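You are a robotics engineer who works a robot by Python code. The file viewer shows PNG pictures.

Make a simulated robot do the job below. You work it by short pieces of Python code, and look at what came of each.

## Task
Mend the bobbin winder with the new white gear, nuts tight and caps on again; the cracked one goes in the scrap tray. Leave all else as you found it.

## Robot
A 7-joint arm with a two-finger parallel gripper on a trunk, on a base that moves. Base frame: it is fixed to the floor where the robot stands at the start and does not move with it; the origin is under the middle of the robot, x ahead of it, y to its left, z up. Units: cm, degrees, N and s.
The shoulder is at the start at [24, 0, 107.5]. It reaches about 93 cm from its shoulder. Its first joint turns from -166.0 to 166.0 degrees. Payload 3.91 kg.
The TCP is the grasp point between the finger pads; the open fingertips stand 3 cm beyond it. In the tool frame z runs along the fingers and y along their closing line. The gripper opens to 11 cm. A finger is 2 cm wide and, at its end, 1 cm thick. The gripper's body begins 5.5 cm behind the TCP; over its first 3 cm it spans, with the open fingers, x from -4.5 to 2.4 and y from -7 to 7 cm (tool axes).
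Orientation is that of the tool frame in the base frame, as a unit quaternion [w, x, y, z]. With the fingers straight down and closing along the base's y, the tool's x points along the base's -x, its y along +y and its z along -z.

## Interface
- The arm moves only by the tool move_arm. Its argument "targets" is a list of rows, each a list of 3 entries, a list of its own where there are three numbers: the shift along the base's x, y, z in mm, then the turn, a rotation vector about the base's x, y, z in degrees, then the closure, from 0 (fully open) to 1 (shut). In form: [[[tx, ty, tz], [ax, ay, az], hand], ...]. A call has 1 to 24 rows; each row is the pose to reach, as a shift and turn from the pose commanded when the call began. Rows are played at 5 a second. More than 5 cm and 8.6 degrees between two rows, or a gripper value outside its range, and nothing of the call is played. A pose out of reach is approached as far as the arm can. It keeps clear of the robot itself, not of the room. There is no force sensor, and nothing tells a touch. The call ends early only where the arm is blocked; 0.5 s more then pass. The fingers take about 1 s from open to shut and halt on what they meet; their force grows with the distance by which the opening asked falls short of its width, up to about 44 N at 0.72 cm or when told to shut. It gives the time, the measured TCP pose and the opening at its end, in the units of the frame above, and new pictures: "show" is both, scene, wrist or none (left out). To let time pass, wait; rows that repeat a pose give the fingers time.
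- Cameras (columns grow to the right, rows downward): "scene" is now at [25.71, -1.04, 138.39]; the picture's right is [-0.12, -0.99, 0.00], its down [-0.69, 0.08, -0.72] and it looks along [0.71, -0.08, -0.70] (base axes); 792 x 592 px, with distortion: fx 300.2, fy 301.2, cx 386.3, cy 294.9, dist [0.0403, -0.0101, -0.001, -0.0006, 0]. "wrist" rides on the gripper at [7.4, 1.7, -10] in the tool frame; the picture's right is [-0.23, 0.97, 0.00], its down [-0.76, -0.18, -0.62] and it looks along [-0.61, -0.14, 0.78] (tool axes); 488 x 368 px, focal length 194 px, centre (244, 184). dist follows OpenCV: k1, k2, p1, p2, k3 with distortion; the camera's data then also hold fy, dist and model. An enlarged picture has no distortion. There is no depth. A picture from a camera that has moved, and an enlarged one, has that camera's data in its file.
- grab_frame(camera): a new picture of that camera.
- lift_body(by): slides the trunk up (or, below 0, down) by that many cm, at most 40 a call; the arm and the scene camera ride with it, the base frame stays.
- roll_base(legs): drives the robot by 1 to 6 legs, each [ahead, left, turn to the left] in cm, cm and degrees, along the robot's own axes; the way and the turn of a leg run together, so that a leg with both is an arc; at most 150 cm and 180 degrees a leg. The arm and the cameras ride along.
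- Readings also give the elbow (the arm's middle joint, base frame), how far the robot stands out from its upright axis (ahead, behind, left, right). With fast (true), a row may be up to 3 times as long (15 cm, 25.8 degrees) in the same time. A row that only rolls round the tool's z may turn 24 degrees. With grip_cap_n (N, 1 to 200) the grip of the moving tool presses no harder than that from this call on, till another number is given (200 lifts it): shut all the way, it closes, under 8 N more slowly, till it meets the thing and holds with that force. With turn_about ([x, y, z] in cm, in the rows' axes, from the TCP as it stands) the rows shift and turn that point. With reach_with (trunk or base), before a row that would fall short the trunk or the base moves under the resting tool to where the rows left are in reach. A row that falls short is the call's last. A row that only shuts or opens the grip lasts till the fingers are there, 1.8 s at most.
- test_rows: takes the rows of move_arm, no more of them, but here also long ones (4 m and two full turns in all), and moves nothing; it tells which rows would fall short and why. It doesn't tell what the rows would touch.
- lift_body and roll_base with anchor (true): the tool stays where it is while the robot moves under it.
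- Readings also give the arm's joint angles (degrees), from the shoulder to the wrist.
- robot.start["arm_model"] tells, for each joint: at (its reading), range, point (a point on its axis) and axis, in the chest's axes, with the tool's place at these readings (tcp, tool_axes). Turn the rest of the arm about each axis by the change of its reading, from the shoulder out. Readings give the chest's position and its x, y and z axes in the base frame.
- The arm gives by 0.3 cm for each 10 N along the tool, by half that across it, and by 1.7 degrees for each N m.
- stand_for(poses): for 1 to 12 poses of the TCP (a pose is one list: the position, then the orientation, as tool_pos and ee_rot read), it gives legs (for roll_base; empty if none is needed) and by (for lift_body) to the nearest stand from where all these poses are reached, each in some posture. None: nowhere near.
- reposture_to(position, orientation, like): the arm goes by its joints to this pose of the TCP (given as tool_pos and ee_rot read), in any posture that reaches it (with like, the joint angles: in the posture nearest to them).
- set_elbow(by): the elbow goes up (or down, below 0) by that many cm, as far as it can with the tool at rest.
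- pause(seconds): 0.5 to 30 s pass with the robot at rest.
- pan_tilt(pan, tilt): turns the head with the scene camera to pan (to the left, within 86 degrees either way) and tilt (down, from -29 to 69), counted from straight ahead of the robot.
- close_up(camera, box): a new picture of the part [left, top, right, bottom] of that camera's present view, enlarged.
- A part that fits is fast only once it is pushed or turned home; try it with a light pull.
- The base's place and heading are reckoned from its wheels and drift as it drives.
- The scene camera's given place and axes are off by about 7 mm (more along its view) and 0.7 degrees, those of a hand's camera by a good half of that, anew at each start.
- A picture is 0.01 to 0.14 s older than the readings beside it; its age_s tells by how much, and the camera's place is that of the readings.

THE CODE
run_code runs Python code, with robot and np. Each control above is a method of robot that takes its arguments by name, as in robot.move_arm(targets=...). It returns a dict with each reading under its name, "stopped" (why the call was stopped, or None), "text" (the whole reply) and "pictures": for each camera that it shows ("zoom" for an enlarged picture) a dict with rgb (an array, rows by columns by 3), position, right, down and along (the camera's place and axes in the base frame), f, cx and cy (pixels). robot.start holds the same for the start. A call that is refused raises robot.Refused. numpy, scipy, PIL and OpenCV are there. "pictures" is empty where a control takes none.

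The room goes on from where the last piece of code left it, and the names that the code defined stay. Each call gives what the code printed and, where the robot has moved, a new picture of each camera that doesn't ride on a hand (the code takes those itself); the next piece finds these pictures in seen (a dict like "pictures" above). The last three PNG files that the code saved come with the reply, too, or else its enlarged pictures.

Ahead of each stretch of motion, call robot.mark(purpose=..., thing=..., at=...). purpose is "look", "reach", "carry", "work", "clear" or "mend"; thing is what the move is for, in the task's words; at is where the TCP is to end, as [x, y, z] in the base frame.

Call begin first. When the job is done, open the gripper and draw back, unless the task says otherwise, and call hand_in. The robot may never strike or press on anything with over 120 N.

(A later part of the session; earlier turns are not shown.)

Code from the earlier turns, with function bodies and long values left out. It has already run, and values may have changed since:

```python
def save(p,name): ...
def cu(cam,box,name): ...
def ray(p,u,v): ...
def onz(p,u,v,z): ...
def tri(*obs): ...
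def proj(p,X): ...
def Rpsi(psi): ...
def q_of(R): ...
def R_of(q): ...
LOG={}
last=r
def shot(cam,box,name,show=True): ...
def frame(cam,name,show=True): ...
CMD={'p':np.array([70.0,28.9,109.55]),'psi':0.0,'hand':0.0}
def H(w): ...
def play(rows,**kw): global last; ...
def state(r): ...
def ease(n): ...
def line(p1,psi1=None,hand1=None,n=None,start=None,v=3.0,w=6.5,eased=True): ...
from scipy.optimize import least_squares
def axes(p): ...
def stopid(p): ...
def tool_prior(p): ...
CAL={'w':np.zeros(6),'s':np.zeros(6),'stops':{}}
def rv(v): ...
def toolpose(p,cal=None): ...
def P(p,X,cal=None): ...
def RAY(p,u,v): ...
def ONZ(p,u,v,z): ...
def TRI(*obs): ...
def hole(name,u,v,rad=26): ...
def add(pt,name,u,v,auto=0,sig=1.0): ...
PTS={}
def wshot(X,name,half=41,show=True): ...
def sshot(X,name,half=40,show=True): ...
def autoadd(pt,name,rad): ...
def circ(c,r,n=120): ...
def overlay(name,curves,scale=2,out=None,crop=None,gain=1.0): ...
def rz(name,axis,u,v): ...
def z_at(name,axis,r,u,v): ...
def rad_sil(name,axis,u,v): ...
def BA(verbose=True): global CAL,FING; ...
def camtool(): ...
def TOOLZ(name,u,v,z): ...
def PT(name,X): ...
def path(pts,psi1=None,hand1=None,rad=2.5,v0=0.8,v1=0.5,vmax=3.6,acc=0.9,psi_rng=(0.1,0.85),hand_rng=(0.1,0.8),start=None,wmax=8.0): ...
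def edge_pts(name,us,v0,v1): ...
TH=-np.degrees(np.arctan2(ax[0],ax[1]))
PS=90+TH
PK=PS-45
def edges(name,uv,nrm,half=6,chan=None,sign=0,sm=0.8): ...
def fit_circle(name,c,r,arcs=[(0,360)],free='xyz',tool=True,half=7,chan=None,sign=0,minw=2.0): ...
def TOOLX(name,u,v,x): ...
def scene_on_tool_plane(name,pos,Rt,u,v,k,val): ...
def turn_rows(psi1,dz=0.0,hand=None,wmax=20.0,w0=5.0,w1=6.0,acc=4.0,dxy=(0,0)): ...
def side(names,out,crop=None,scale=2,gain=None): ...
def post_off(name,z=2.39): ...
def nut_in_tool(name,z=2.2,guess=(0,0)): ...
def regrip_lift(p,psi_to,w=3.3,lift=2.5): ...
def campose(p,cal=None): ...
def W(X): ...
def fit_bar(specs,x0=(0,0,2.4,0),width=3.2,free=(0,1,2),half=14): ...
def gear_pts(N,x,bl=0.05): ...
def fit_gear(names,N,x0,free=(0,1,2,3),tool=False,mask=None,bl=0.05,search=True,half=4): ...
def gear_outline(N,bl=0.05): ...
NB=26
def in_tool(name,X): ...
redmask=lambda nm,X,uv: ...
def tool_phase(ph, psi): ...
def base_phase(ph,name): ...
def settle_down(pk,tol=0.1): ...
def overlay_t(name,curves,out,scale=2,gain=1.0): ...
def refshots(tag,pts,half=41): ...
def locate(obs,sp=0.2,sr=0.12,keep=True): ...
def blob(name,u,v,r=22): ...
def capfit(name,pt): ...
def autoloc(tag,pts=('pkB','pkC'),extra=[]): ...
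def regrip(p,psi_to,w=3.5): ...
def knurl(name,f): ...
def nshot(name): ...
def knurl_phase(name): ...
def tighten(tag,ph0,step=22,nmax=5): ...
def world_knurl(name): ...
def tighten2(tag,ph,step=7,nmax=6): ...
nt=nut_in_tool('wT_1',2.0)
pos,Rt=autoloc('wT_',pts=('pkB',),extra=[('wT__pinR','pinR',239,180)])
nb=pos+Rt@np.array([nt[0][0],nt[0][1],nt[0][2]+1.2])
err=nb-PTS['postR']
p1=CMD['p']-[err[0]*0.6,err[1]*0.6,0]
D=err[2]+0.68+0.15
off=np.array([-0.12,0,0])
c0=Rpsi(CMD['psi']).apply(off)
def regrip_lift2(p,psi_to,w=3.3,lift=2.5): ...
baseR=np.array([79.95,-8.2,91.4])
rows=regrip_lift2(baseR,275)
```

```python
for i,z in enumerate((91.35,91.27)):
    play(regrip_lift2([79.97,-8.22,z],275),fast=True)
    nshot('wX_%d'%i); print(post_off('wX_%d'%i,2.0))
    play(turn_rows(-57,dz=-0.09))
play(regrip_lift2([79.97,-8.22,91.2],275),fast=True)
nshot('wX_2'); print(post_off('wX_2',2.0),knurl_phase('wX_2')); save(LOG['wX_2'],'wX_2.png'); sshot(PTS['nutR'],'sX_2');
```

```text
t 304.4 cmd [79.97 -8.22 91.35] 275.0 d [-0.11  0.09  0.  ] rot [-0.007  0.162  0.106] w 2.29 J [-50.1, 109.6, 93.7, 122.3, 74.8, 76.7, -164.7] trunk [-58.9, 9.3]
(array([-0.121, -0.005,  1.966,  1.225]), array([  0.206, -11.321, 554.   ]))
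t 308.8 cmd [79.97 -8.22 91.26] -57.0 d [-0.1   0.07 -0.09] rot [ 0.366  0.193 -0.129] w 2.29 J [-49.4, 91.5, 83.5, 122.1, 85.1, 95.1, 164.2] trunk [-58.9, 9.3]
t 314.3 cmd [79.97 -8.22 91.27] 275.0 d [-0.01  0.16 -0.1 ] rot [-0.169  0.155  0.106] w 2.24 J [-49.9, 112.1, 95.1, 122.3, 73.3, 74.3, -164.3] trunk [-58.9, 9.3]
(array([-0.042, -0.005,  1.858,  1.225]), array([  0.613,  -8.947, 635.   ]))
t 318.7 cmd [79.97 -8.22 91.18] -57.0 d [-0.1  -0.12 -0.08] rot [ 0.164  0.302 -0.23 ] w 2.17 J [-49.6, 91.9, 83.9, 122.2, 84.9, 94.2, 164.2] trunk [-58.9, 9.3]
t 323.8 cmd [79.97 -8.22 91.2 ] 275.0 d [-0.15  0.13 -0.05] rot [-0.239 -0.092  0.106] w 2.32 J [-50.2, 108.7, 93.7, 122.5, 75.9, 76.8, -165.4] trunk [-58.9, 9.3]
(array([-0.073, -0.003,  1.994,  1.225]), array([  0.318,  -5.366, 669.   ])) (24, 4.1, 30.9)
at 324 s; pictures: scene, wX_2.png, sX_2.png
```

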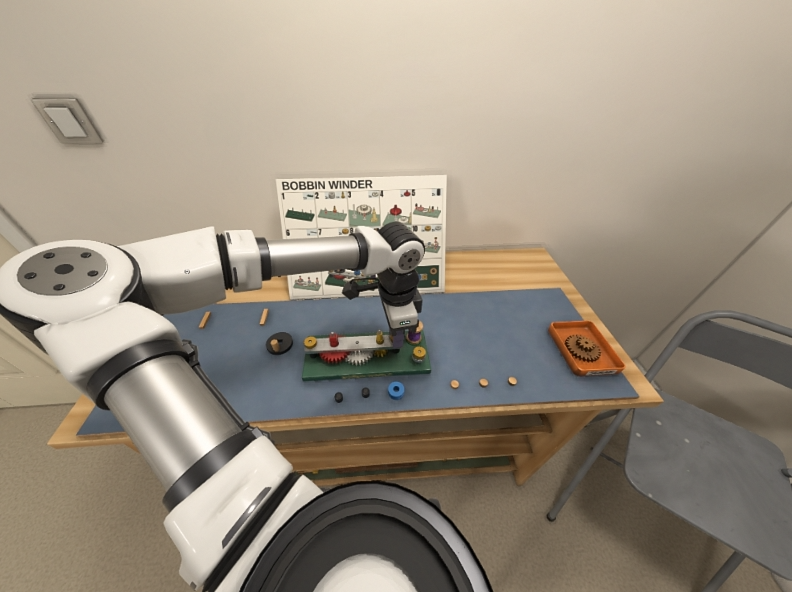

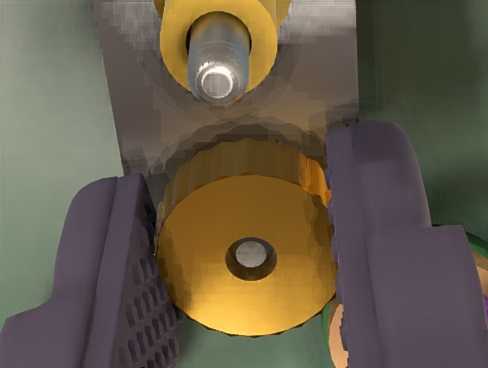

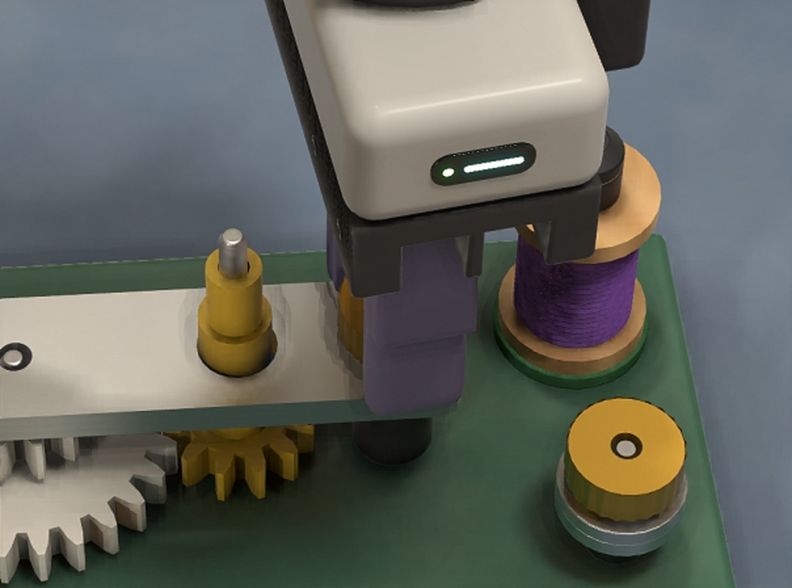

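```python
play(turn_rows(90,dz=-0.04,wmax=18,w1=4,acc=2.5))
nshot('wY_0'); k=knurl_phase('wY_0'); print(post_off('wY_0',2.0),k)
def tighten2(tag,ph,step=9,nmax=6):
    for i in range(nmax):
        play(turn_rows(CMD['psi']-step,wmax=5,w0=5,w1=4))
        nshot(tag+str(i)); po=post_off(tag+str(i),2.0); k=knurl_phase(tag+str(i))
        slip=-((k[1]-ph+12.5)%15-12.5); ph=k[1]; print(po,k,'slip',round(slip,1),'nut turned',round(step-slip,1))
        if step-slip<1.8 or last['stopped']: return
tighten2('wZ_',k[1],nmax=5)
```

```text
t 327.2 cmd [79.97 -8.22 91.16] 90.0 d [-0.02  0.07 -0.02] rot [0.081 0.081 0.81 ] w 2.25 J [-49.9, 96.5, 87.1, 122.4, 83.0, 89.1, 16.7] trunk [-58.9, 9.3]
(array([-0.04 , -0.009,  1.996,  1.225]), array([ -1.539,  -5.58 , 784.   ])) (24, 6.6, 44.2)
t 327.8 cmd [79.97 -8.22 91.16] 81.0 d [-0.02  0.07 -0.02] rot [-0.074  0.087  0.887] w 2.34 J [-49.9, 96.1, 86.9, 122.3, 83.1, 89.4, 25.6] trunk [-58.9, 9.3]
(array([-0.035, -0.005,  1.994,  1.225]), array([ -1.973,  -5.226, 787.   ])) (24, -1.8, 55.0) slip 8.4 nut turned 0.6
at 328 s; pictures: scene, 688_zoom.png, 690_zoom.png
```

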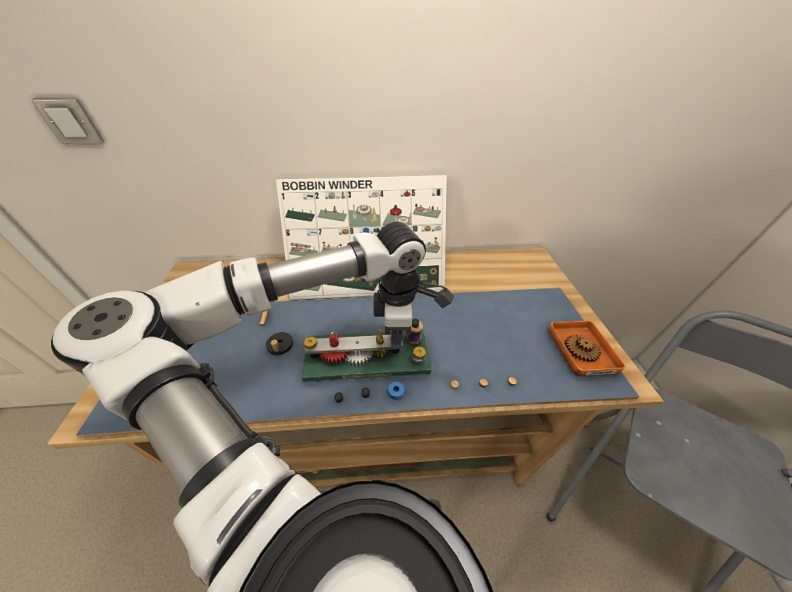

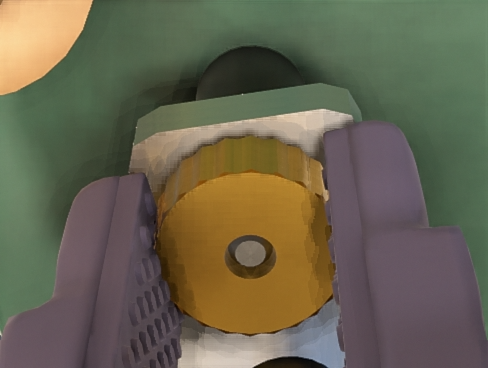

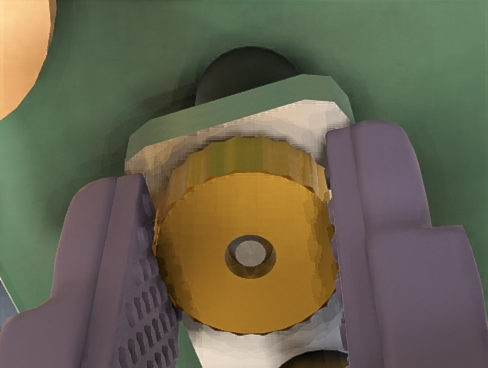

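```python
def post_depth(name):
    f=nut_in_tool(name,2.1)[0]
    g=fit_circle(name,[f[0],f[1],f[2]+0.11],0.2,free='xy',half=4,chan=[0,0,1],sign=-1)[0]
    return round(0.11+(g[0]-f[0])*(10.7+f[2])/7.76,3)
ph=-1.8
for i in range(2):
    play(turn_rows(CMD['psi']-9,wmax=5,w0=5,w1=4)); nshot('wZ_b%d'%i); k=knurl_phase('wZ_b%d'%i)
    slip=-((k[1]-ph+12.5)%15-12.5); ph=k[1]; print(k,'slip',round(slip,1))
for n in('wR1','wS0','wS2','wQ_0','wZ1','wZ2','wZ3','wX_2','wY_0','wZ_0','wZ_b1'): print(n,post_depth(n))
```

```text
t 328.6 cmd [79.97 -8.22 91.16] 72.0 d [-0.04  0.23  0.02] rot [-0.067  0.093  0.021] w 2.33 J [-50.0, 95.7, 86.6, 122.4, 83.3, 89.7, 35.4] trunk [-58.9, 9.3]
(24, 3.9, 64.7) slip 9.3
t 329.3 cmd [79.97 -8.22 91.16] 63.0 d [-0.04  0.18  0.02] rot [ 0.098  0.06  -0.168] w 2.24 J [-49.8, 95.2, 86.0, 122.3, 83.5, 90.8, 44.4] trunk [-58.9, 9.3]
(24, -5.6, 53.2) slip 9.5
wR1 0.09
wS0 0.087
wS2 0.174
wQ_0 0.085
wZ1 0.092
wZ2 0.091
wZ3 0.18
wX_2 0.124
wY_0 0.085
wZ_0 0.084
wZ_b1 0.085
at 329 s; pictures: scene, 693_zoom.png, 695_zoom.png
```

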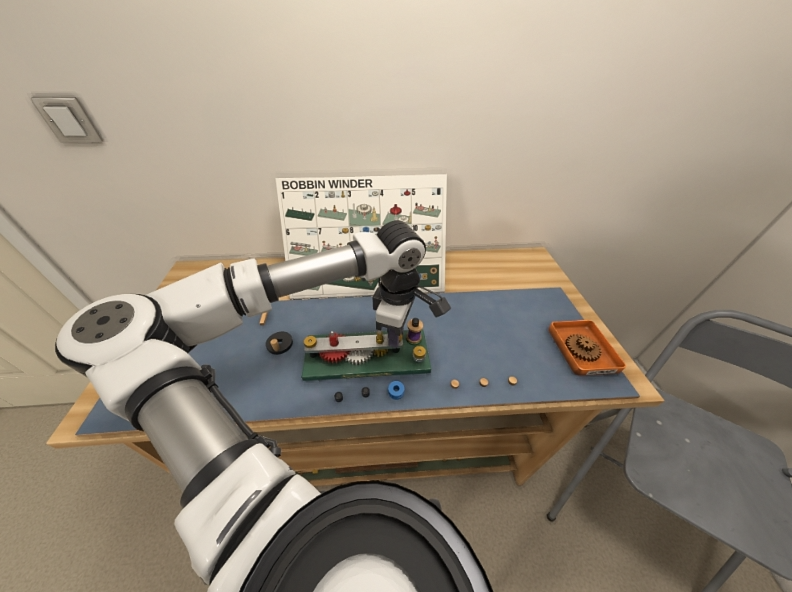

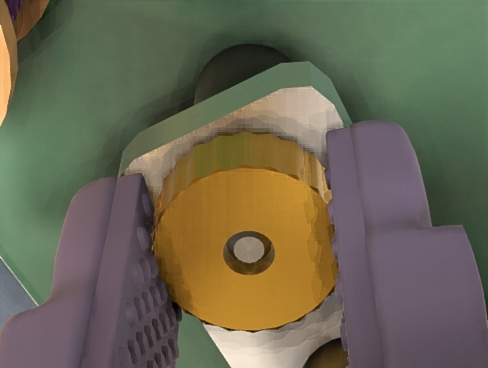

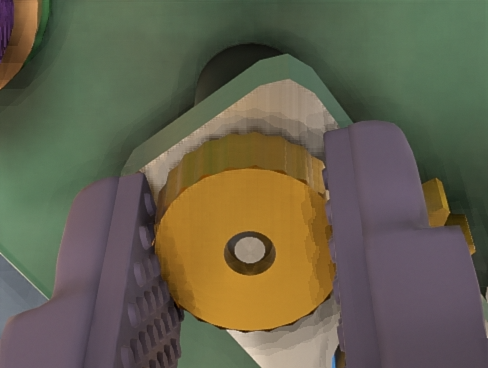

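```python
robot.mark(purpose='clear',thing='right nut',at=(CMD['p']+[0,0,5]).tolist())
play([(CMD['p'],CMD['psi'],H(3.4))])
nshot('wa_0'); print(post_depth('wa_0'))
fbob=fit_circle('wN1',[0.1,0,1.5],1.6,free='xyz',half=14,chan=[-1,0,1],sign=-1,arcs=[(100,260)]); print(fbob)
fh=fit_circle('wN1',[0.1,0,1.45],0.65,free='xyr',half=10,chan=[1,1,1],sign=1); print(fh)
pos,Rt=toolpose(LOG['wN1']); pb=pos+Rt@fh[0][:3]; print(pb)
gBb=np.array([pb[0]+0.08,pb[1],86.0])
robot.mark(purpose='reach',thing='blue bobbin',at=gBb.tolist())
p0=CMD['p'].copy()
rows=path([[p0[0],p0[1],96.3],[gBb[0],gBb[1],95.0],gBb],psi1=PS,hand1=H(4.3),rad=[1.8,3.5],v0=0.9,v1=0.35,psi_rng=(0.15,0.7),hand_rng=(0.3,0.65),vmax=3.2)
print(len(rows)); play(rows)
wshot(gBb+[0,0,-2.0],'wb_1',50); print(fit_circle('wb_1',[0.0,0,1.45],0.65,free='xyr',half=14,chan=[1,1,1],sign=1)); sshot(PTS['pinR']+[0,0,-2.5],'sb_1');
```

```text
t 330.0 cmd [79.97 -8.22 91.16] 63.0 d [-0.19 -0.03  0.01] rot [ 0.098  0.06  -0.228] w 3.39 J [-49.8, 95.2, 86.0, 122.3, 83.5, 90.8, 44.4] trunk [-58.9, 9.3]
0.084
(array([-0.087, -0.01 ,  1.746,  1.6  ]), 0.23, 54, 54)
(array([0.094, 0.036, 1.45 , 0.63 ]), 0.04, 120, 120)
[70.613 -7.131 84.537]
11
t 332.8 cmd [70.693 -7.131 86.   ] 86.65 d [-0.113  0.031  0.06 ] rot [ 0.167  0.157 -0.303] w 4.85 J [-56.2, 94.4, 93.6, 139.6, 89.9, 84.5, 10.1] trunk [-58.9, 9.3]
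(array([-0.13 , -0.053,  1.45 ,  0.631]), 0.02, 120, 120)
at 333 s; pictures: scene, wb_1.png, sb_1.png
```

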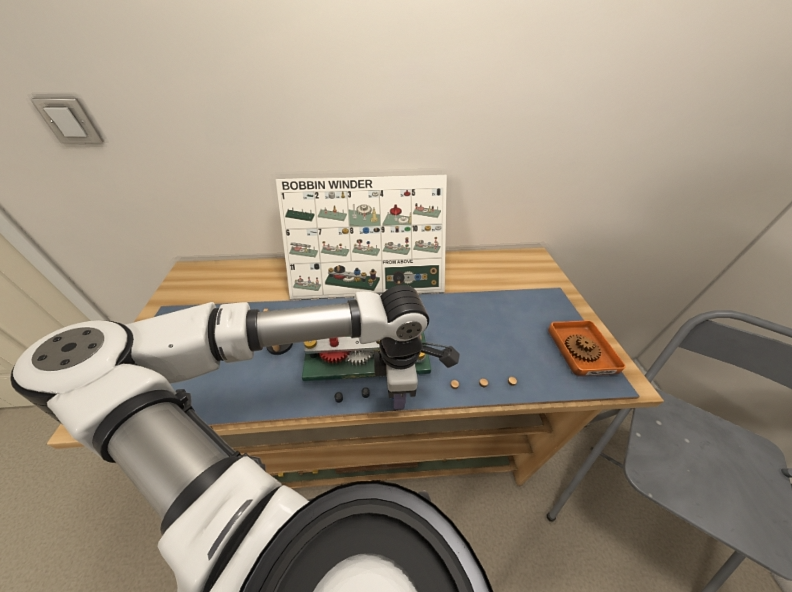

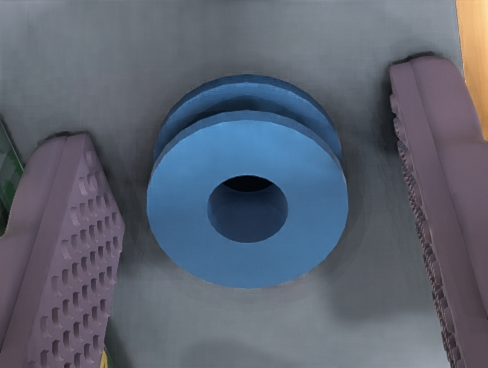

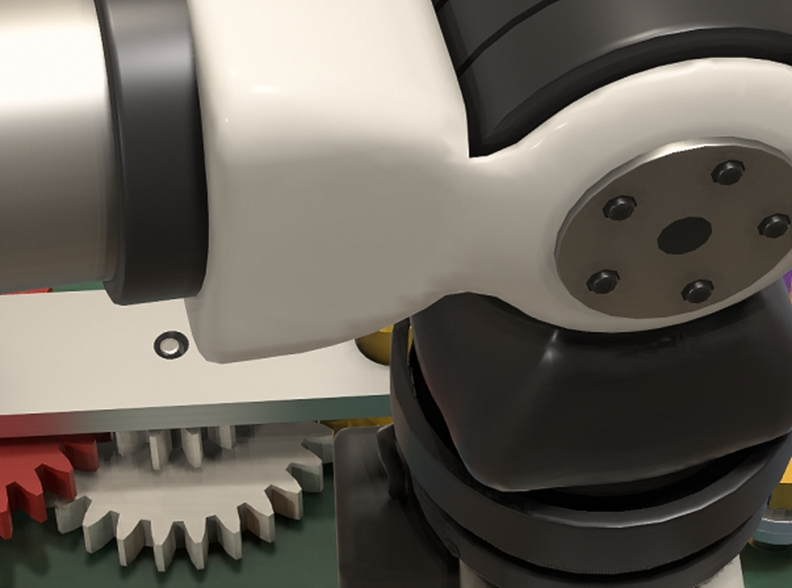

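```python
gBb=CMD['p']+Rpsi(PS).apply([-0.1,-0.05,0])
play([(gBb,PS,H(3.8)),(gBb,PS,1.0)],grip_cap_n=18)
def bob_in_tool(name,z=1.5):
    a=fit_circle(name,[0,0,z],0.63,free='xyr',half=14,chan=[1,1,1],sign=1)
    b=fit_circle(name,a[0][:3],1.58,free='xyr',half=8,chan=[-1,0,1],sign=-1,arcs=[(125,235)]); return a,b
wshot(gBb+[0,0,-2.0],'wc_1',41,False); a,b=bob_in_tool('wc_1'); print(a,b)
print('ref mounted',bob_in_tool('wM0',1.5),toolpose(LOG['wM0'])[0])
tgt=np.array([80.128,-4.70,0])-Rpsi(PS).apply([a[0][0],a[0][1],0])
hov=np.array([tgt[0]+0.04,tgt[1]-0.03,90.55+0.35+3.15])
robot.mark(purpose='carry',thing='blue bobbin',at=[tgt[0],tgt[1],92.1])
rows=path([[gBb[0],gBb[1],96.7],[hov[0],hov[1],96.7],hov+[0,0,1.1]],rad=[4.5,1.0],v0=0.7,v1=0.45,vmax=3.0)+[(hov+[0,0,dz],PS,1.0) for dz in(0.7,0.3,0)]
print(len(rows)); play(rows)
wshot(hov+[0,0,-2.0],'wd_1',41); a,b=bob_in_tool('wd_1'); print(a,b)
refshots('wd_',['nutR','nutT','pkB','capS']); sshot(PTS['pinR']+[0,0,-1.5],'sd_1');
```

```text
t 333.9 cmd [70.748 -7.034 86.   ] 86.65 d [0.092 0.024 0.1  ] rot [ 0.167  0.157 -0.303] w 3.14 J [-56.4, 94.4, 93.5, 139.4, 89.7, 84.6, 10.5] trunk [-58.9, 9.3]
(array([0.023, 0.034, 1.5  , 0.63 ]), 0.21, 120, 120) (array([0.035, 0.034, 1.5  , 1.566]), 0.06, 37, 37)
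ref mounted ((array([-0.038,  0.001,  1.5  ,  0.644]), 0.22, 103, 120), (array([-0.03 ,  0.003,  1.5  ,  1.59 ]), 0.21, 37, 37)) [80.037 -4.721 92.085]
13
t 336.8 cmd [80.203 -4.709 94.05 ] 86.65 d [-0.043  0.029  0.09 ] rot [ 0.167  0.157 -0.303] w 3.14 J [-55.2, 98.5, 83.4, 122.1, 79.2, 91.2, 26.0] trunk [-58.9, 9.3]
(array([0.023, 0.034, 1.5  , 0.63 ]), 0.24, 116, 120) (array([0.032, 0.034, 1.5  , 1.558]), 0.25, 37, 37)
nutR [242.9 184.5]
nutT [241.4 107.2]
pkB [246.7 185.9]
capS [243.5 184.3]
at 337 s; pictures: scene, wd_1.png, refs.png, sd_1.png
```

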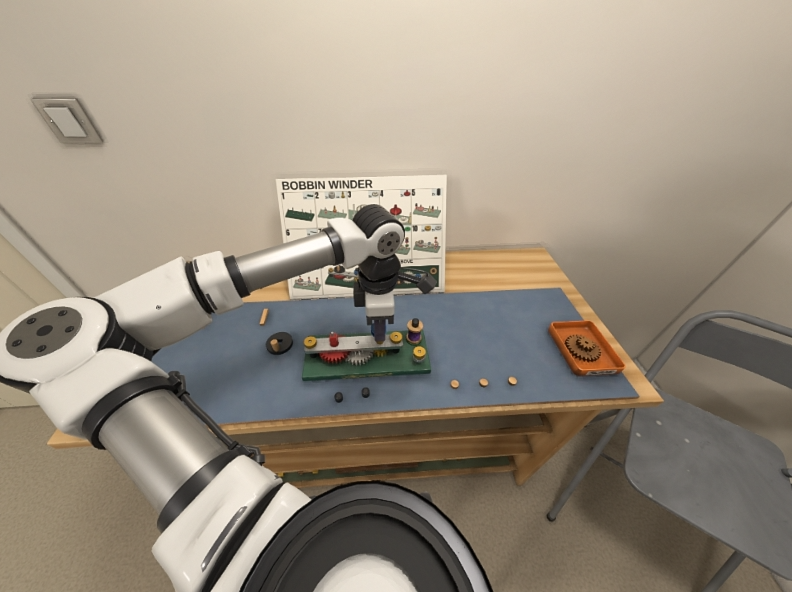

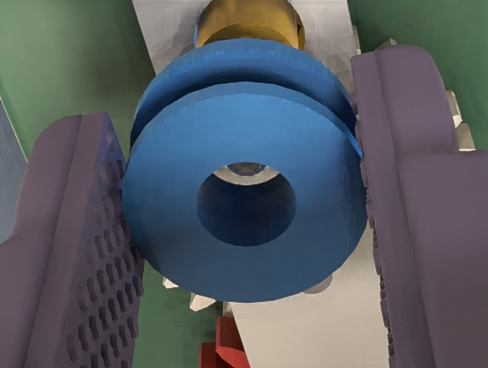

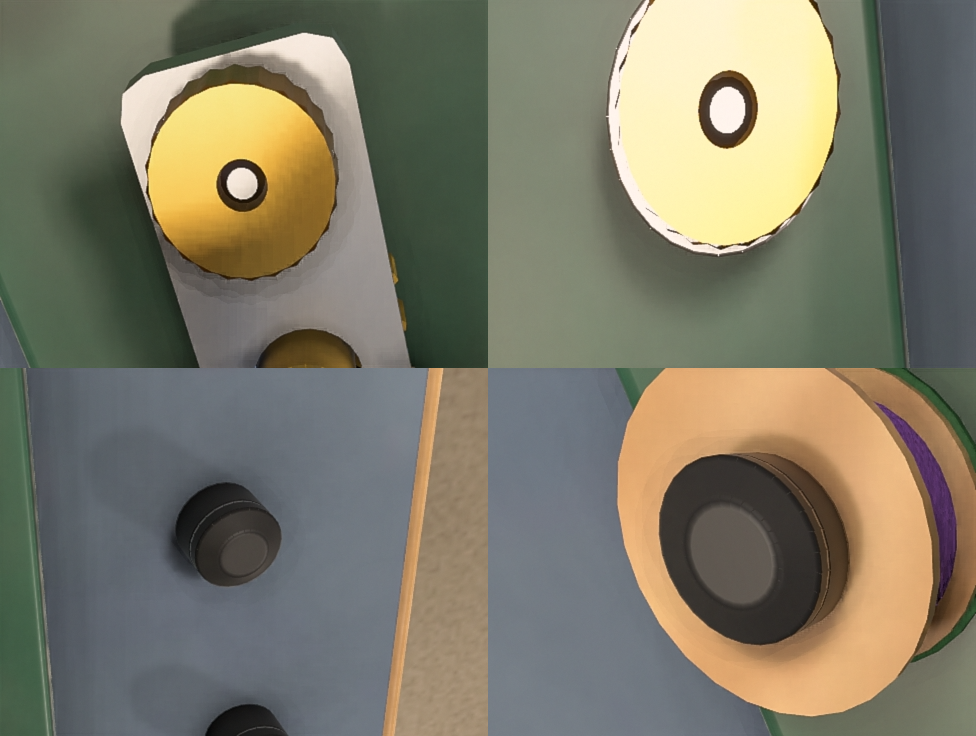

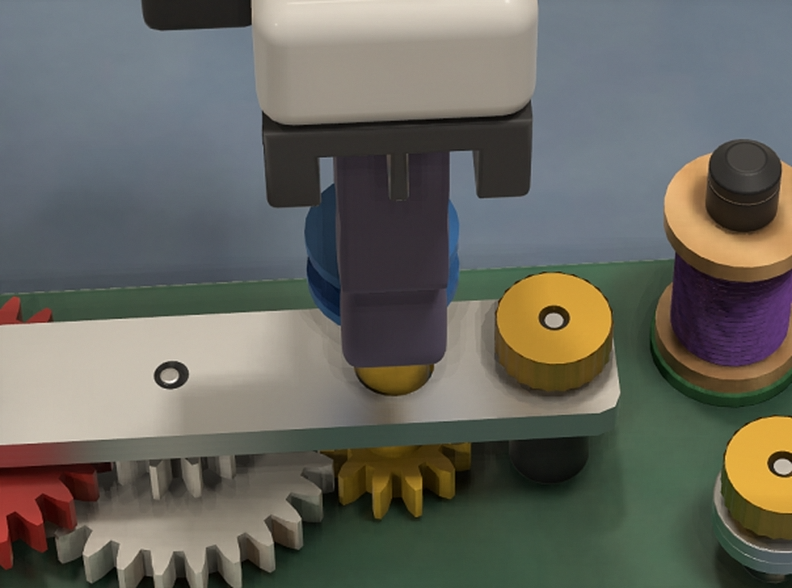

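```python
def hole_obs(tag,pt,rad=46):
    n=tag+pt; (u,v),ax=hole(n,*P(LOG[n],PTS[pt]),rad); return (n,pt,u,v)
(u,v),_=capfit('wd__pkB','pkB')
pos,Rt=locate([hole_obs('wd__','nutR',40),hole_obs('wd__','nutT',50),('wd__pkB','pkB',u,v),('wd__capS','capS',245.5,186.5)],keep=False)
def scene_fix(name,obs):
    p=LOG[name]; k=-stopid(p); CAL['stops'][k]=np.zeros(6)
    def res(d):
        CAL['stops'][k]=d; return np.concatenate([(P(p,PTS[pt])-[u,v])/0.5 for pt,u,v in obs]+[d/0.1])
    s=least_squares(res,np.zeros(6)); CAL['stops'][k]=s.x; return s.fun[:-6].round(1)
print(scene_fix('sd_1',[('nutR',)+hole('sd_1',554,318,26)[0],('pinC',)+hole('sd_1',170,375,26)[0]]))
for z in(1.5,1.65,1.8):
    a=fit_circle('wd_1',[0.02-(z-1.5)*.63,0.03,z],0.63,free='xyr',half=6,chan=[1,1,1],sign=1)[0]; X=pos+Rt@a[:3]
    print(z,a,'world',X,'rel spindle',X[:2]-[80.128,-4.70])
    for zz in(X[2]-0.18,):
        f=fit_circle('sd_1',[X[0],X[1],zz],1.6,arcs=[(70,110),(250,290)],free='yr',tool=False,half=8,chan=[1,0,-1],sign=1); print('  scene',f)
print('wM1',bob_in_tool('wM1',1.5))
print('spindle hub',fit_circle('wd_1',[80.128,-4.70,88.95],0.8,arcs=[(215,325)],free='xy',tool=False,half=6))
side(['sd_1'],'m.png',(280,160,490,410),4,1.5)
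```

```text
tool-cmd [-0.027 -0.001  0.092] rot [ 0.121  0.163 -0.033] res [ 0.3 -0.3  0.1  0.7  0.3 -0.4 -0.5 -0.2]
[ 1.2  1.2 -1.2 -1.3]
1.5 [0.024 0.034 1.5   0.63 ] world [80.136 -4.729 92.642] rel spindle [ 0.008 -0.029]
  scene (array([80.136, -4.428, 92.462,  1.478]), 0.39, 11, 28)
1.65 [-0.071  0.011  1.65   0.638] world [80.165 -4.635 92.492] rel spindle [0.037 0.065]
  scene (array([80.165, -4.544, 92.312,  1.606]), 0.57, 28, 28)
1.8 [-0.166 -0.013  1.8    0.646] world [80.193 -4.541 92.343] rel spindle [0.065 0.159]
  scene (array([80.193, -4.545, 92.163,  1.602]), 0.48, 24, 28)
wM1 ((array([-0.043, -0.   ,  1.5  ,  0.639]), 0.23, 107, 120), (array([-0.043, -0.005,  1.5  ,  1.58 ]), 0.2, 37, 37))
spindle hub (array([80.124, -4.695, 88.95 ,  0.8  ]), 0.13, 34, 37)
at 337 s; pictures: m.png
```

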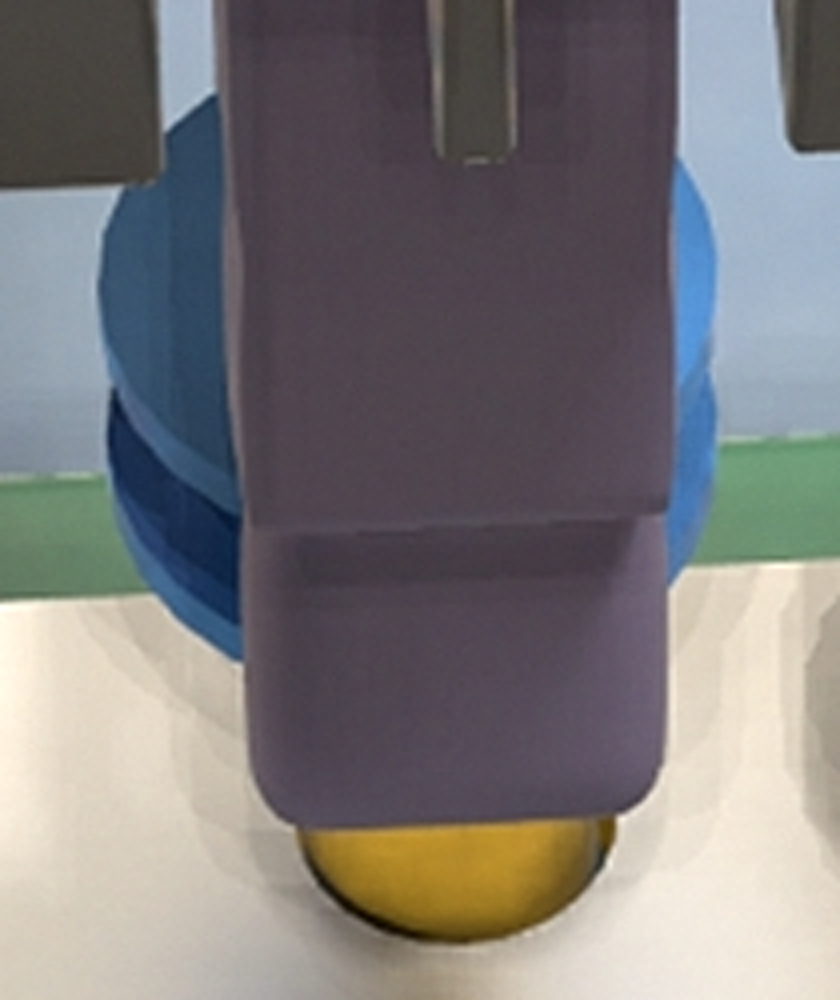

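```python
BOB=np.array([-0.166,-0.013,1.8])
def loc_right(tag):
    for n in('nutR','nutT','pkB'): wshot(PTS[n],tag+n,41,False)
    (u,v),f=capfit(tag+'pkB','pkB')
    return locate([hole_obs(tag,'nutR',42),hole_obs(tag,'nutT',52),(tag+'pkB','pkB',u,v)],keep=False)
play([(CMD['p']+[-0.05,-0.13,-0.15],PS,1.0)])
pos,Rt=loc_right('we_'); X=pos+Rt@(BOB+[0,0,1.45]); print('err',X-[80.126,-4.697,90.55])
wshot(CMD['p']+[0,0,-2.0],'we_1',41);
```

```text
t 337.4 cmd [80.153 -4.839 93.9  ] 86.65 d [-0.003 -0.071  0.09 ] rot [ 0.167  0.157 -0.303] w 3.14 J [-55.0, 98.5, 83.6, 122.1, 79.4, 91.1, 25.8] trunk [-58.9, 9.3]
tool-cmd [0.068 0.083 0.038] rot [0.133 0.169 0.002] res [-0.1 -0.1 -0.1  0.2  0.4 -0.1]
err [0.109 0.113 0.138]
at 337 s; pictures: scene, we_1.png
```

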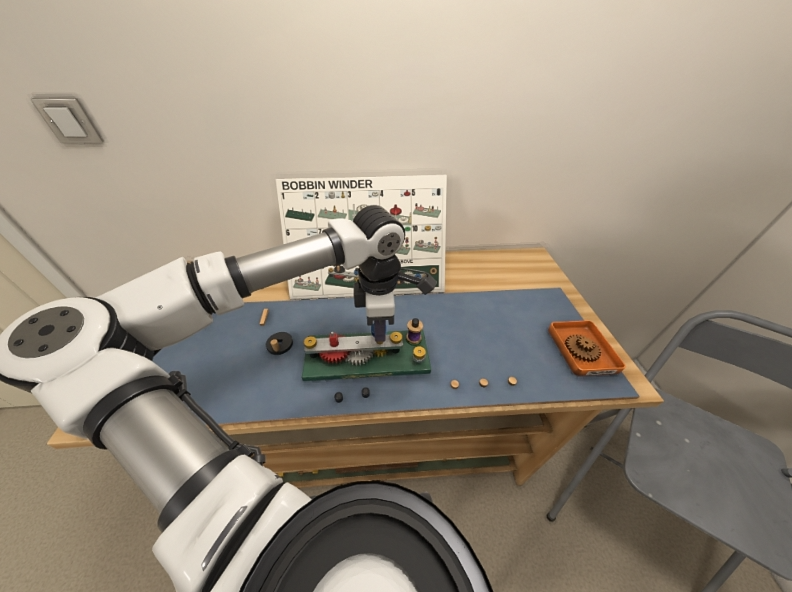

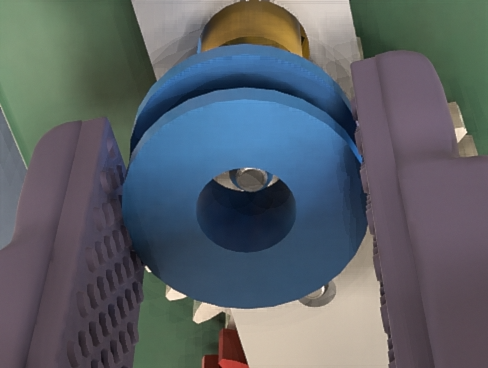

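```python
play([(CMD['p']+[-0.09,-0.10,0],PS,1.0)])
pos,Rt=loc_right('wf_'); X=pos+Rt@(BOB+[0,0,1.45]); err=X-[80.126,-4.697,90.55]; print('err',err)
wshot(CMD['p']+[0,0,-2.0],'wf_1',41);
```

```text
t 337.9 cmd [80.063 -4.939 93.9  ] 86.65 d [ 0.007 -0.031  0.11 ] rot [ 0.167  0.157 -0.219] w 3.14 J [-55.0, 98.5, 83.5, 122.4, 79.4, 91.1, 25.4] trunk [-58.9, 9.3]
tool-cmd [-0.002  0.034  0.01 ] rot [ 0.14   0.095 -0.001] res [-0.1 -0.2 -0.2  0.3  0.5 -0.2]
err [-0.047 -0.035  0.11 ]
at 338 s; pictures: scene, wf_1.png
```

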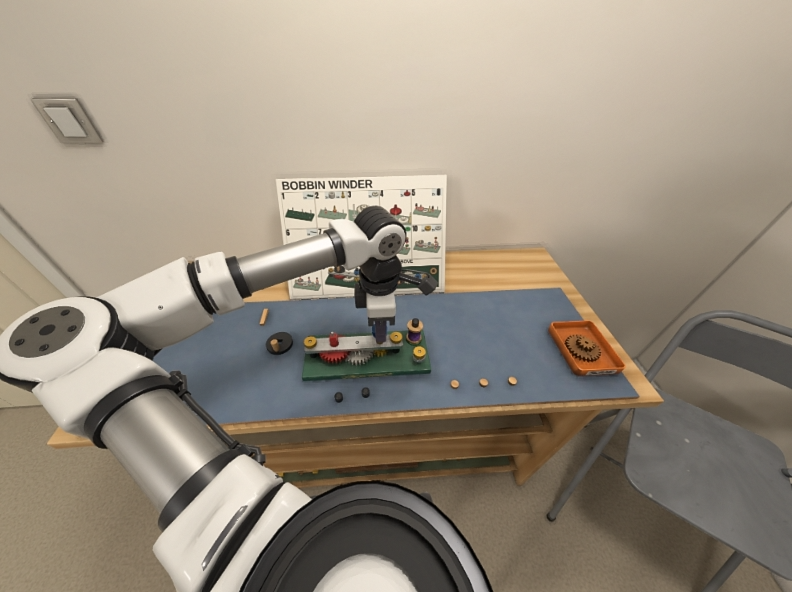

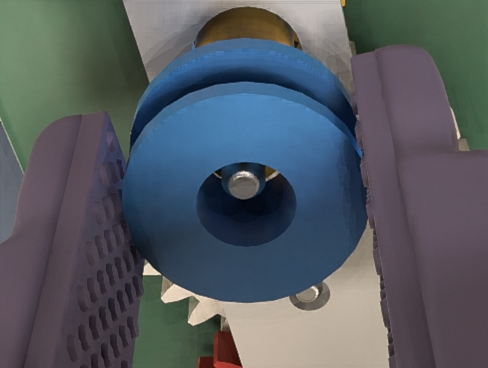

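```python
p1=CMD['p']+[0.01,0.01,0]
play([(p1+[0,0,-dz],PS,1.0) for dz in(0.15,0.33,0.55)])
pos,Rt=loc_right('wg_'); X=pos+Rt@(BOB+[0,0,1.45]); err=X-[80.126,-4.697,90.55]; print('err',err)
wshot(CMD['p']+[0,0,-2.0],'wg_1',41); print(bob_in_tool('wg_1',1.8))
```

```text
t 338.8 cmd [80.073 -4.929 93.35 ] 86.65 d [-0.123  0.129  0.04 ] rot [ 0.167  0.157 -0.219] w 3.14 J [-55.0, 98.1, 84.3, 122.6, 80.1, 90.6, 25.3] trunk [-58.9, 9.3]
tool-cmd [-0.021  0.019 -0.042] rot [ 0.233  0.128 -0.004] res [-0.1  0.1 -0.2  0.1  0.4 -0.4]
err [-0.059 -0.035 -0.492]
((array([-0.167, -0.014,  1.8  ,  0.645]), 0.23, 120, 120), (array([-0.163, -0.011,  1.8  ,  1.592]), 0.21, 37, 37))
at 339 s; pictures: scene, wg_1.png
```

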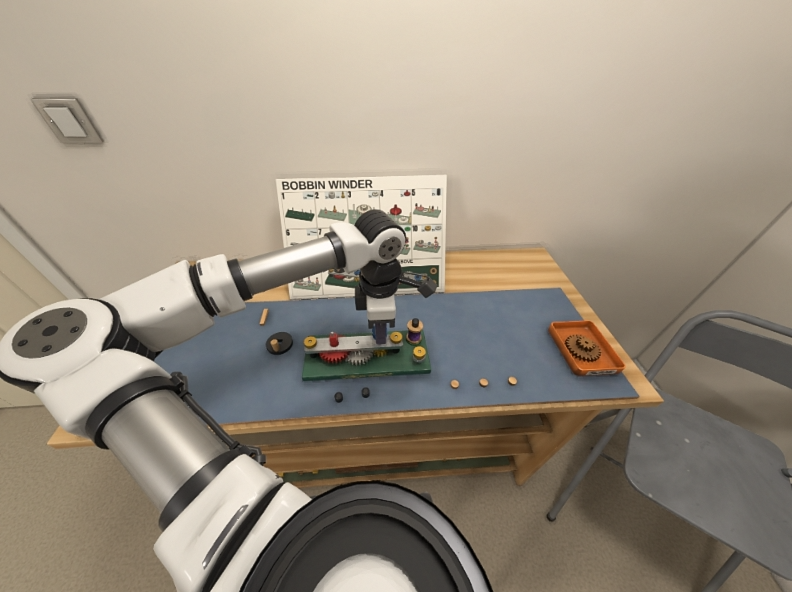

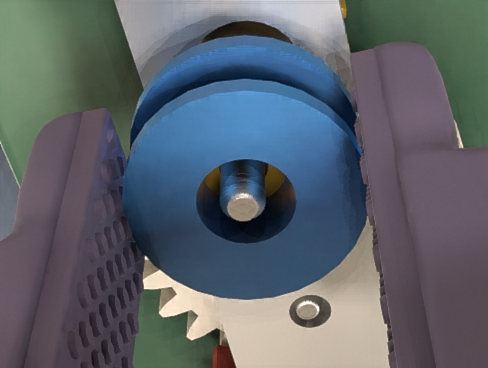

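```python
p1=CMD['p']+[0.02,0.01,0]
play([(np.array([p1[0],p1[1],z]),PS,1.0) for z in(92.95,92.5,92.15)])
robot.mark(purpose='clear',thing='blue bobbin',at=(CMD['p']+[0,0,5]).tolist())
play([(CMD['p'],PS,H(4.4))])
wshot(PTS['pinR']+[0,0,-1.2],'wh_1',50,False); side(['wL1','wh_1'],'m.png',(100,20,400,300),2)
pos,Rt=toolpose(LOG['wQ1']); pc=pos+Rt@np.array([-0.097,0.017,2.4]); print(pc)
gK2=np.array([pc[0]+0.03,pc[1],86.1])
robot.mark(purpose='reach',thing='crank',at=gK2.tolist())
p0=CMD['p'].copy()
rows=path([[p0[0],p0[1],97.0],[gK2[0],gK2[1],96.3],gK2],psi1=PK,hand1=H(7.2),rad=[1.8,4.0],v0=0.9,v1=0.35,psi_rng=(0.12,0.7),hand_rng=(0.12,0.55),vmax=3.6)
print(len(rows)); play(rows)
wshot(gK2+[0,0,-2.4],'wi_1',62); print(fit_circle('wi_1',[0,0,2.4],2.9,free='xyz',half=14)); sshot(PTS['pinL']+[0,0,-2],'si_1',30); sshot(PTS['pinR']+[0,0,-2.5],'si_2',show=False)
```

```text
t 339.7 cmd [80.093 -4.919 92.15 ] 86.65 d [-0.103  0.179  0.11 ] rot [ 0.162 -0.005 -0.219] w 3.14 J [-55.0, 97.4, 85.6, 122.9, 81.4, 89.8, 25.3] trunk [-58.9, 9.3]
t 340.4 cmd [80.093 -4.919 92.15 ] 86.65 d [-0.133  0.079  0.16 ] rot [ 0.162 -0.005 -0.219] w 4.47 J [-55.0, 97.4, 85.7, 123.0, 81.5, 89.8, 25.2] trunk [-58.9, 9.3]
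[86.037 17.826 83.659]
15
t 343.7 cmd [86.067 17.826 86.1  ] 41.65 d [-0.197  0.004  0.11 ] rot [-0.107 -0.041  0.034] w 7.25 J [-73.9, 89.8, 90.6, 105.3, 90.4, 89.5, 106.8] trunk [-58.9, 9.3]
(array([-0.048, -0.024,  2.705,  2.9  ]), 0.42, 109, 120)
at 344 s; pictures: scene, m.png, wi_1.png, si_1.png
```

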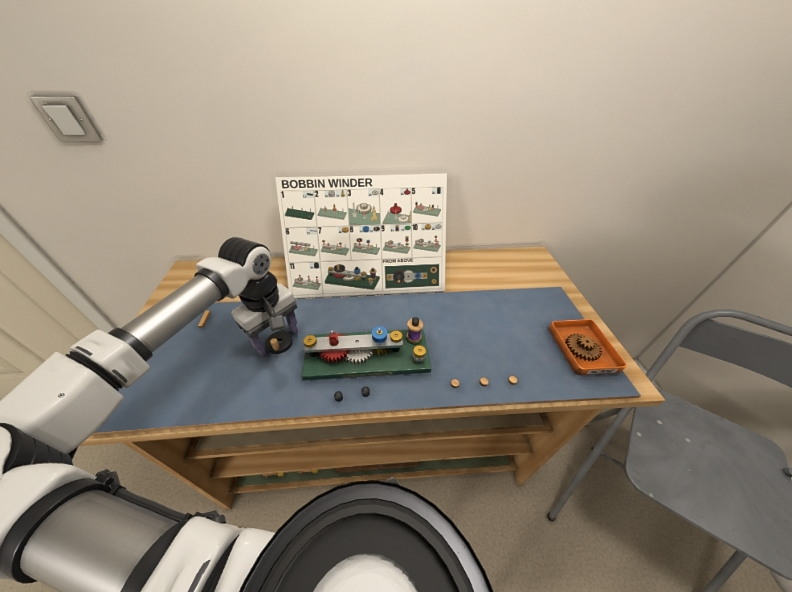

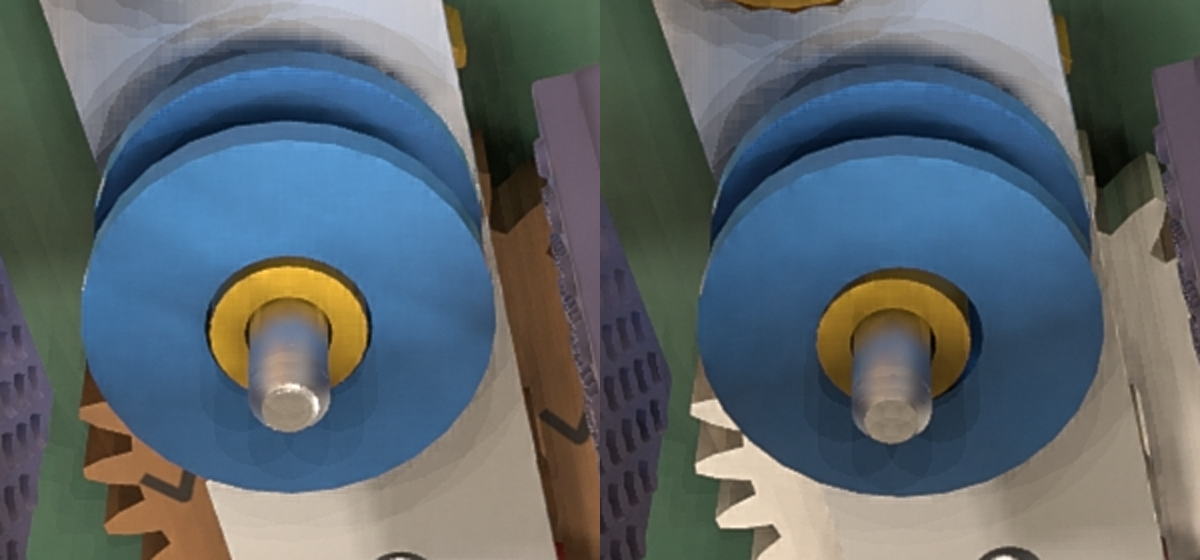

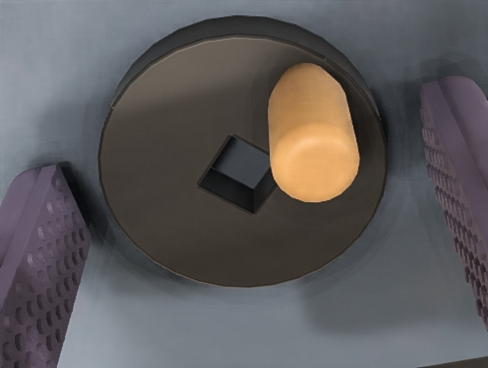

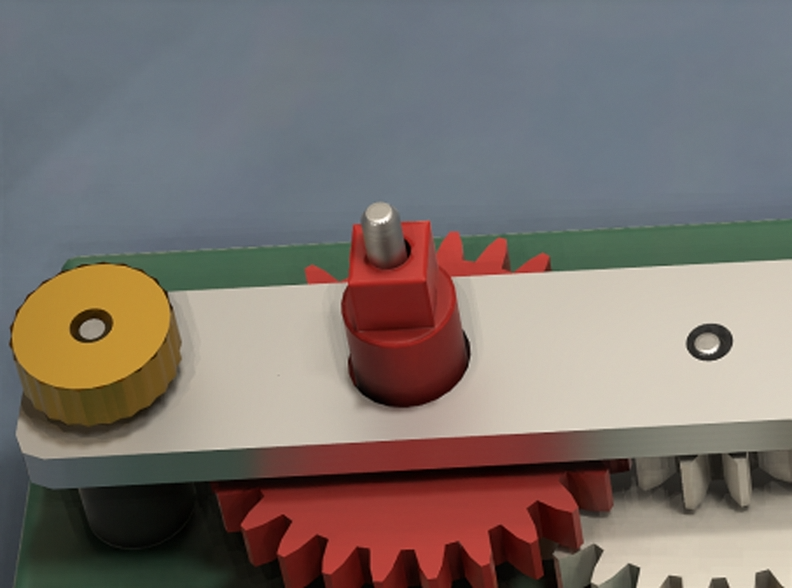

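```python
def fit_square(name,x0,side_,free=(0,1,3),tool=True,half=5,sides=(0,1,2,3),mask=None,chan=None,sign=0):
    """x=(cx,cy,z,angle,side)"""
    x=np.array(list(x0)+[side_],float); pr=(lambda X:PT(name,X)) if tool else (lambda X:P(LOG[name],X))
    s=np.linspace(-0.42,0.42,14)
    def pts(x,k,out=0):
        a=np.radians(x[3]+90*k); n=np.array([np.cos(a),np.sin(a),0]); t=np.array([-n[1],n[0],0])
        return x[:3]+n*(x[4]/2+out)+np.outer(s*x[4],t)
    for h in(half,3,2):
        D=[]
        for k in sides:
            uv=pr(pts(x,k)); tg=np.gradient(uv,axis=0); n=np.c_[tg[:,1],-tg[:,0]]; n/=np.linalg.norm(n,axis=1)[:,None]
            n*=np.sign(((pr(pts(x,k,0.05))-uv)*n).sum(1))[:,None]
            e,w=edges(name,uv,n,h,chan,sign); ok=w>0.8
            if mask: ok&=mask(uv)
            D.append((k,ok,e,n))
        def res(y):
            z=x.copy(); z[list(free)]=y; return np.concatenate([((pr(pts(z,k))-e)*n).sum(1)[ok] for k,ok,e,n in D])
        r=least_squares(res,x[list(free)],loss='cauchy',f_scale=0.7); x[list(free)]=r.x
    return x,round(float(np.median(np.abs(r.fun))),2),len(r.fun)
for n,g in(('wP0',2.4),('wP1',2.4),('wQ1',2.4),('wi_1',2.6)):
    print(n,fit_circle(n,[-0.1,0,g],2.9,free='xyz',half=12,arcs=[(75,360-75)]),fit_circle(n,[-0.1,0,g],2.9,free='xyz',half=12),toolpose(LOG[n])[0][2])
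print(scene_fix('si_1',[('nutL',)+hole('si_1',91,325,34)[0],('pinL',378,212)]))
cs=[ONZ('si_1',u,v,90.5) for u,v in[(354,227),(431,221),(427,281),(349,287)]]; print(np.array(cs),np.mean(cs,0))
print('square top z',z_at('si_1',np.mean(cs,0),0.9,405,357), [ (z,W(ONZ('si_1',392,330,z))) for z in(89.2,89.3,89.4)])
print('orig square',TRI(('sd1',417,190),('wO2',181,201)),TRI(('sd1',474,231),('wj1',283,299)) )
```

```text
wP0 (array([-0.031,  0.008,  2.275,  2.9  ]), 0.27, 60, 70) (array([-0.107, -0.013,  2.362,  2.9  ]), 0.39, 98, 120) 92.58891155449123
wP1 (array([-0.085, -0.004,  2.335,  2.9  ]), 0.22, 67, 70) (array([-0.1  , -0.006,  2.35 ,  2.9  ]), 0.3, 108, 120) 95.77469490417703
wQ1 (array([-0.093,  0.013,  2.405,  2.9  ]), 0.27, 64, 70) (array([-0.138, -0.001,  2.456,  2.9  ]), 0.34, 103, 120) 86.0588848337281
wi_1 (array([ 0.044, -0.003,  2.6  ,  2.9  ]), 0.25, 67, 70) (array([-0.049, -0.025,  2.708,  2.9  ]), 0.41, 109, 120) 86.14681105955754
[-1.  -0.7  1.   0.7]
[[81.317  5.393 90.5  ]
 [81.285  4.191 90.5  ]
 [80.089  4.26  90.5  ]
 [80.123  5.46  90.5  ]] [80.703  4.826 90.5  ]
square top z 89.03467870869898 [(89.2, array([-0.455,  4.846, 89.2  ])), (89.3, array([-0.534,  4.829, 89.3  ])), (89.4, array([-0.613,  4.812, 89.4  ]))]
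orig square (array([83.096,  5.387, 87.98 ]), [0.555, 0.555]) (array([80.082,  4.4  , 90.644]), [0.083, 0.083])
at 344 s; pictures: none, as the robot has not moved
```

```python
rg=fit_gear('si_1',NB,[80.70,4.85,86.77,3.6],free=(0,1,3),half=5,mask=lambda nm,X,uv:(X[:,0]<78.6)&(uv[:,1]>480)); print('red',rg)
sq=fit_square('si_1',[80.70,4.826,90.52,TH],1.2,tool=False,half=4,sides=(1,2,3),free=(0,1,3)); print(sq)
gK2=CMD['p']+Rpsi(PK).apply([0.04,0,0])+[0,0,-0.15]
play([(gK2,PK,H(6.3)),(gK2,PK,1.0)],grip_cap_n=20)
wshot(gK2+[0,0,-2.4],'wj_1',62,False); d=fit_circle('wj_1',[0,0,2.4],2.9,free='xyz',half=14,arcs=[(75,285)]); print(d)
SQ=np.array([80.70,4.835,90.52])
tgt=SQ-Rpsi(PK).apply([d[0][0],d[0][1],0]); hov=np.array([tgt[0]+0.03,tgt[1],90.52+0.35+d[0][2]+0.85])
robot.mark(purpose='carry',thing='crank',at=[tgt[0],tgt[1],92.6])
rows=path([[gK2[0],gK2[1],97.0],[hov[0],hov[1],97.0],hov+[0,0,1.1]],rad=[4.5,1.0],v0=0.7,v1=0.45,vmax=3.2)+[(hov+[0,0,dz],PK,1.0) for dz in(0.7,0.3,0)]
print(len(rows)); play(rows)
wshot(hov+[0,0,-2.4],'wk_1',62); wshot(hov+[0,0,-2.4],'wk_2',41,False); d=fit_circle('wk_1',d[0][:3],2.9,free='xyz',half=8,arcs=[(75,285)]); print(d)
refshots('wk_',['pinR','pinC','pkB','pkC']); sshot(PTS['pinL']+[0,0,-1],'sk_1',36);
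```

```text
red (array([80.677,  4.833, 86.77 ,  3.381]), 0.23, 110)
(array([80.714,  4.836, 90.52 , -3.11 ,  1.2  ]), 0.33, 41)
t 345.1 cmd [86.037 17.799 85.95 ] 41.65 d [-0.107 -0.049  0.01 ] rot [-0.107 -0.041  0.034] w 5.7 J [-74.0, 89.7, 90.8, 105.5, 90.5, 89.4, 106.8] trunk [-58.9, 9.3]
(array([-0.018, -0.002,  2.263,  2.9  ]), 0.27, 67, 70)
15
t 348.5 cmd [80.715  4.824 93.983] 41.65 d [-0.095 -0.184 -0.003] rot [0.    0.    0.034] w 5.7 J [-67.8, 96.7, 82.3, 121.2, 80.2, 93.1, 84.2] trunk [-58.9, 9.3]
(array([-0.025, -0.006,  2.256,  2.9  ]), 0.16, 66, 70)
pinR [245.3 186. ]
pinC [242.1 181.8]
pkB [ 241.6 -137.6]
pkC [245.7 107. ]
at 348 s; pictures: scene, wk_1.png, refs.png, sk_1.png
```

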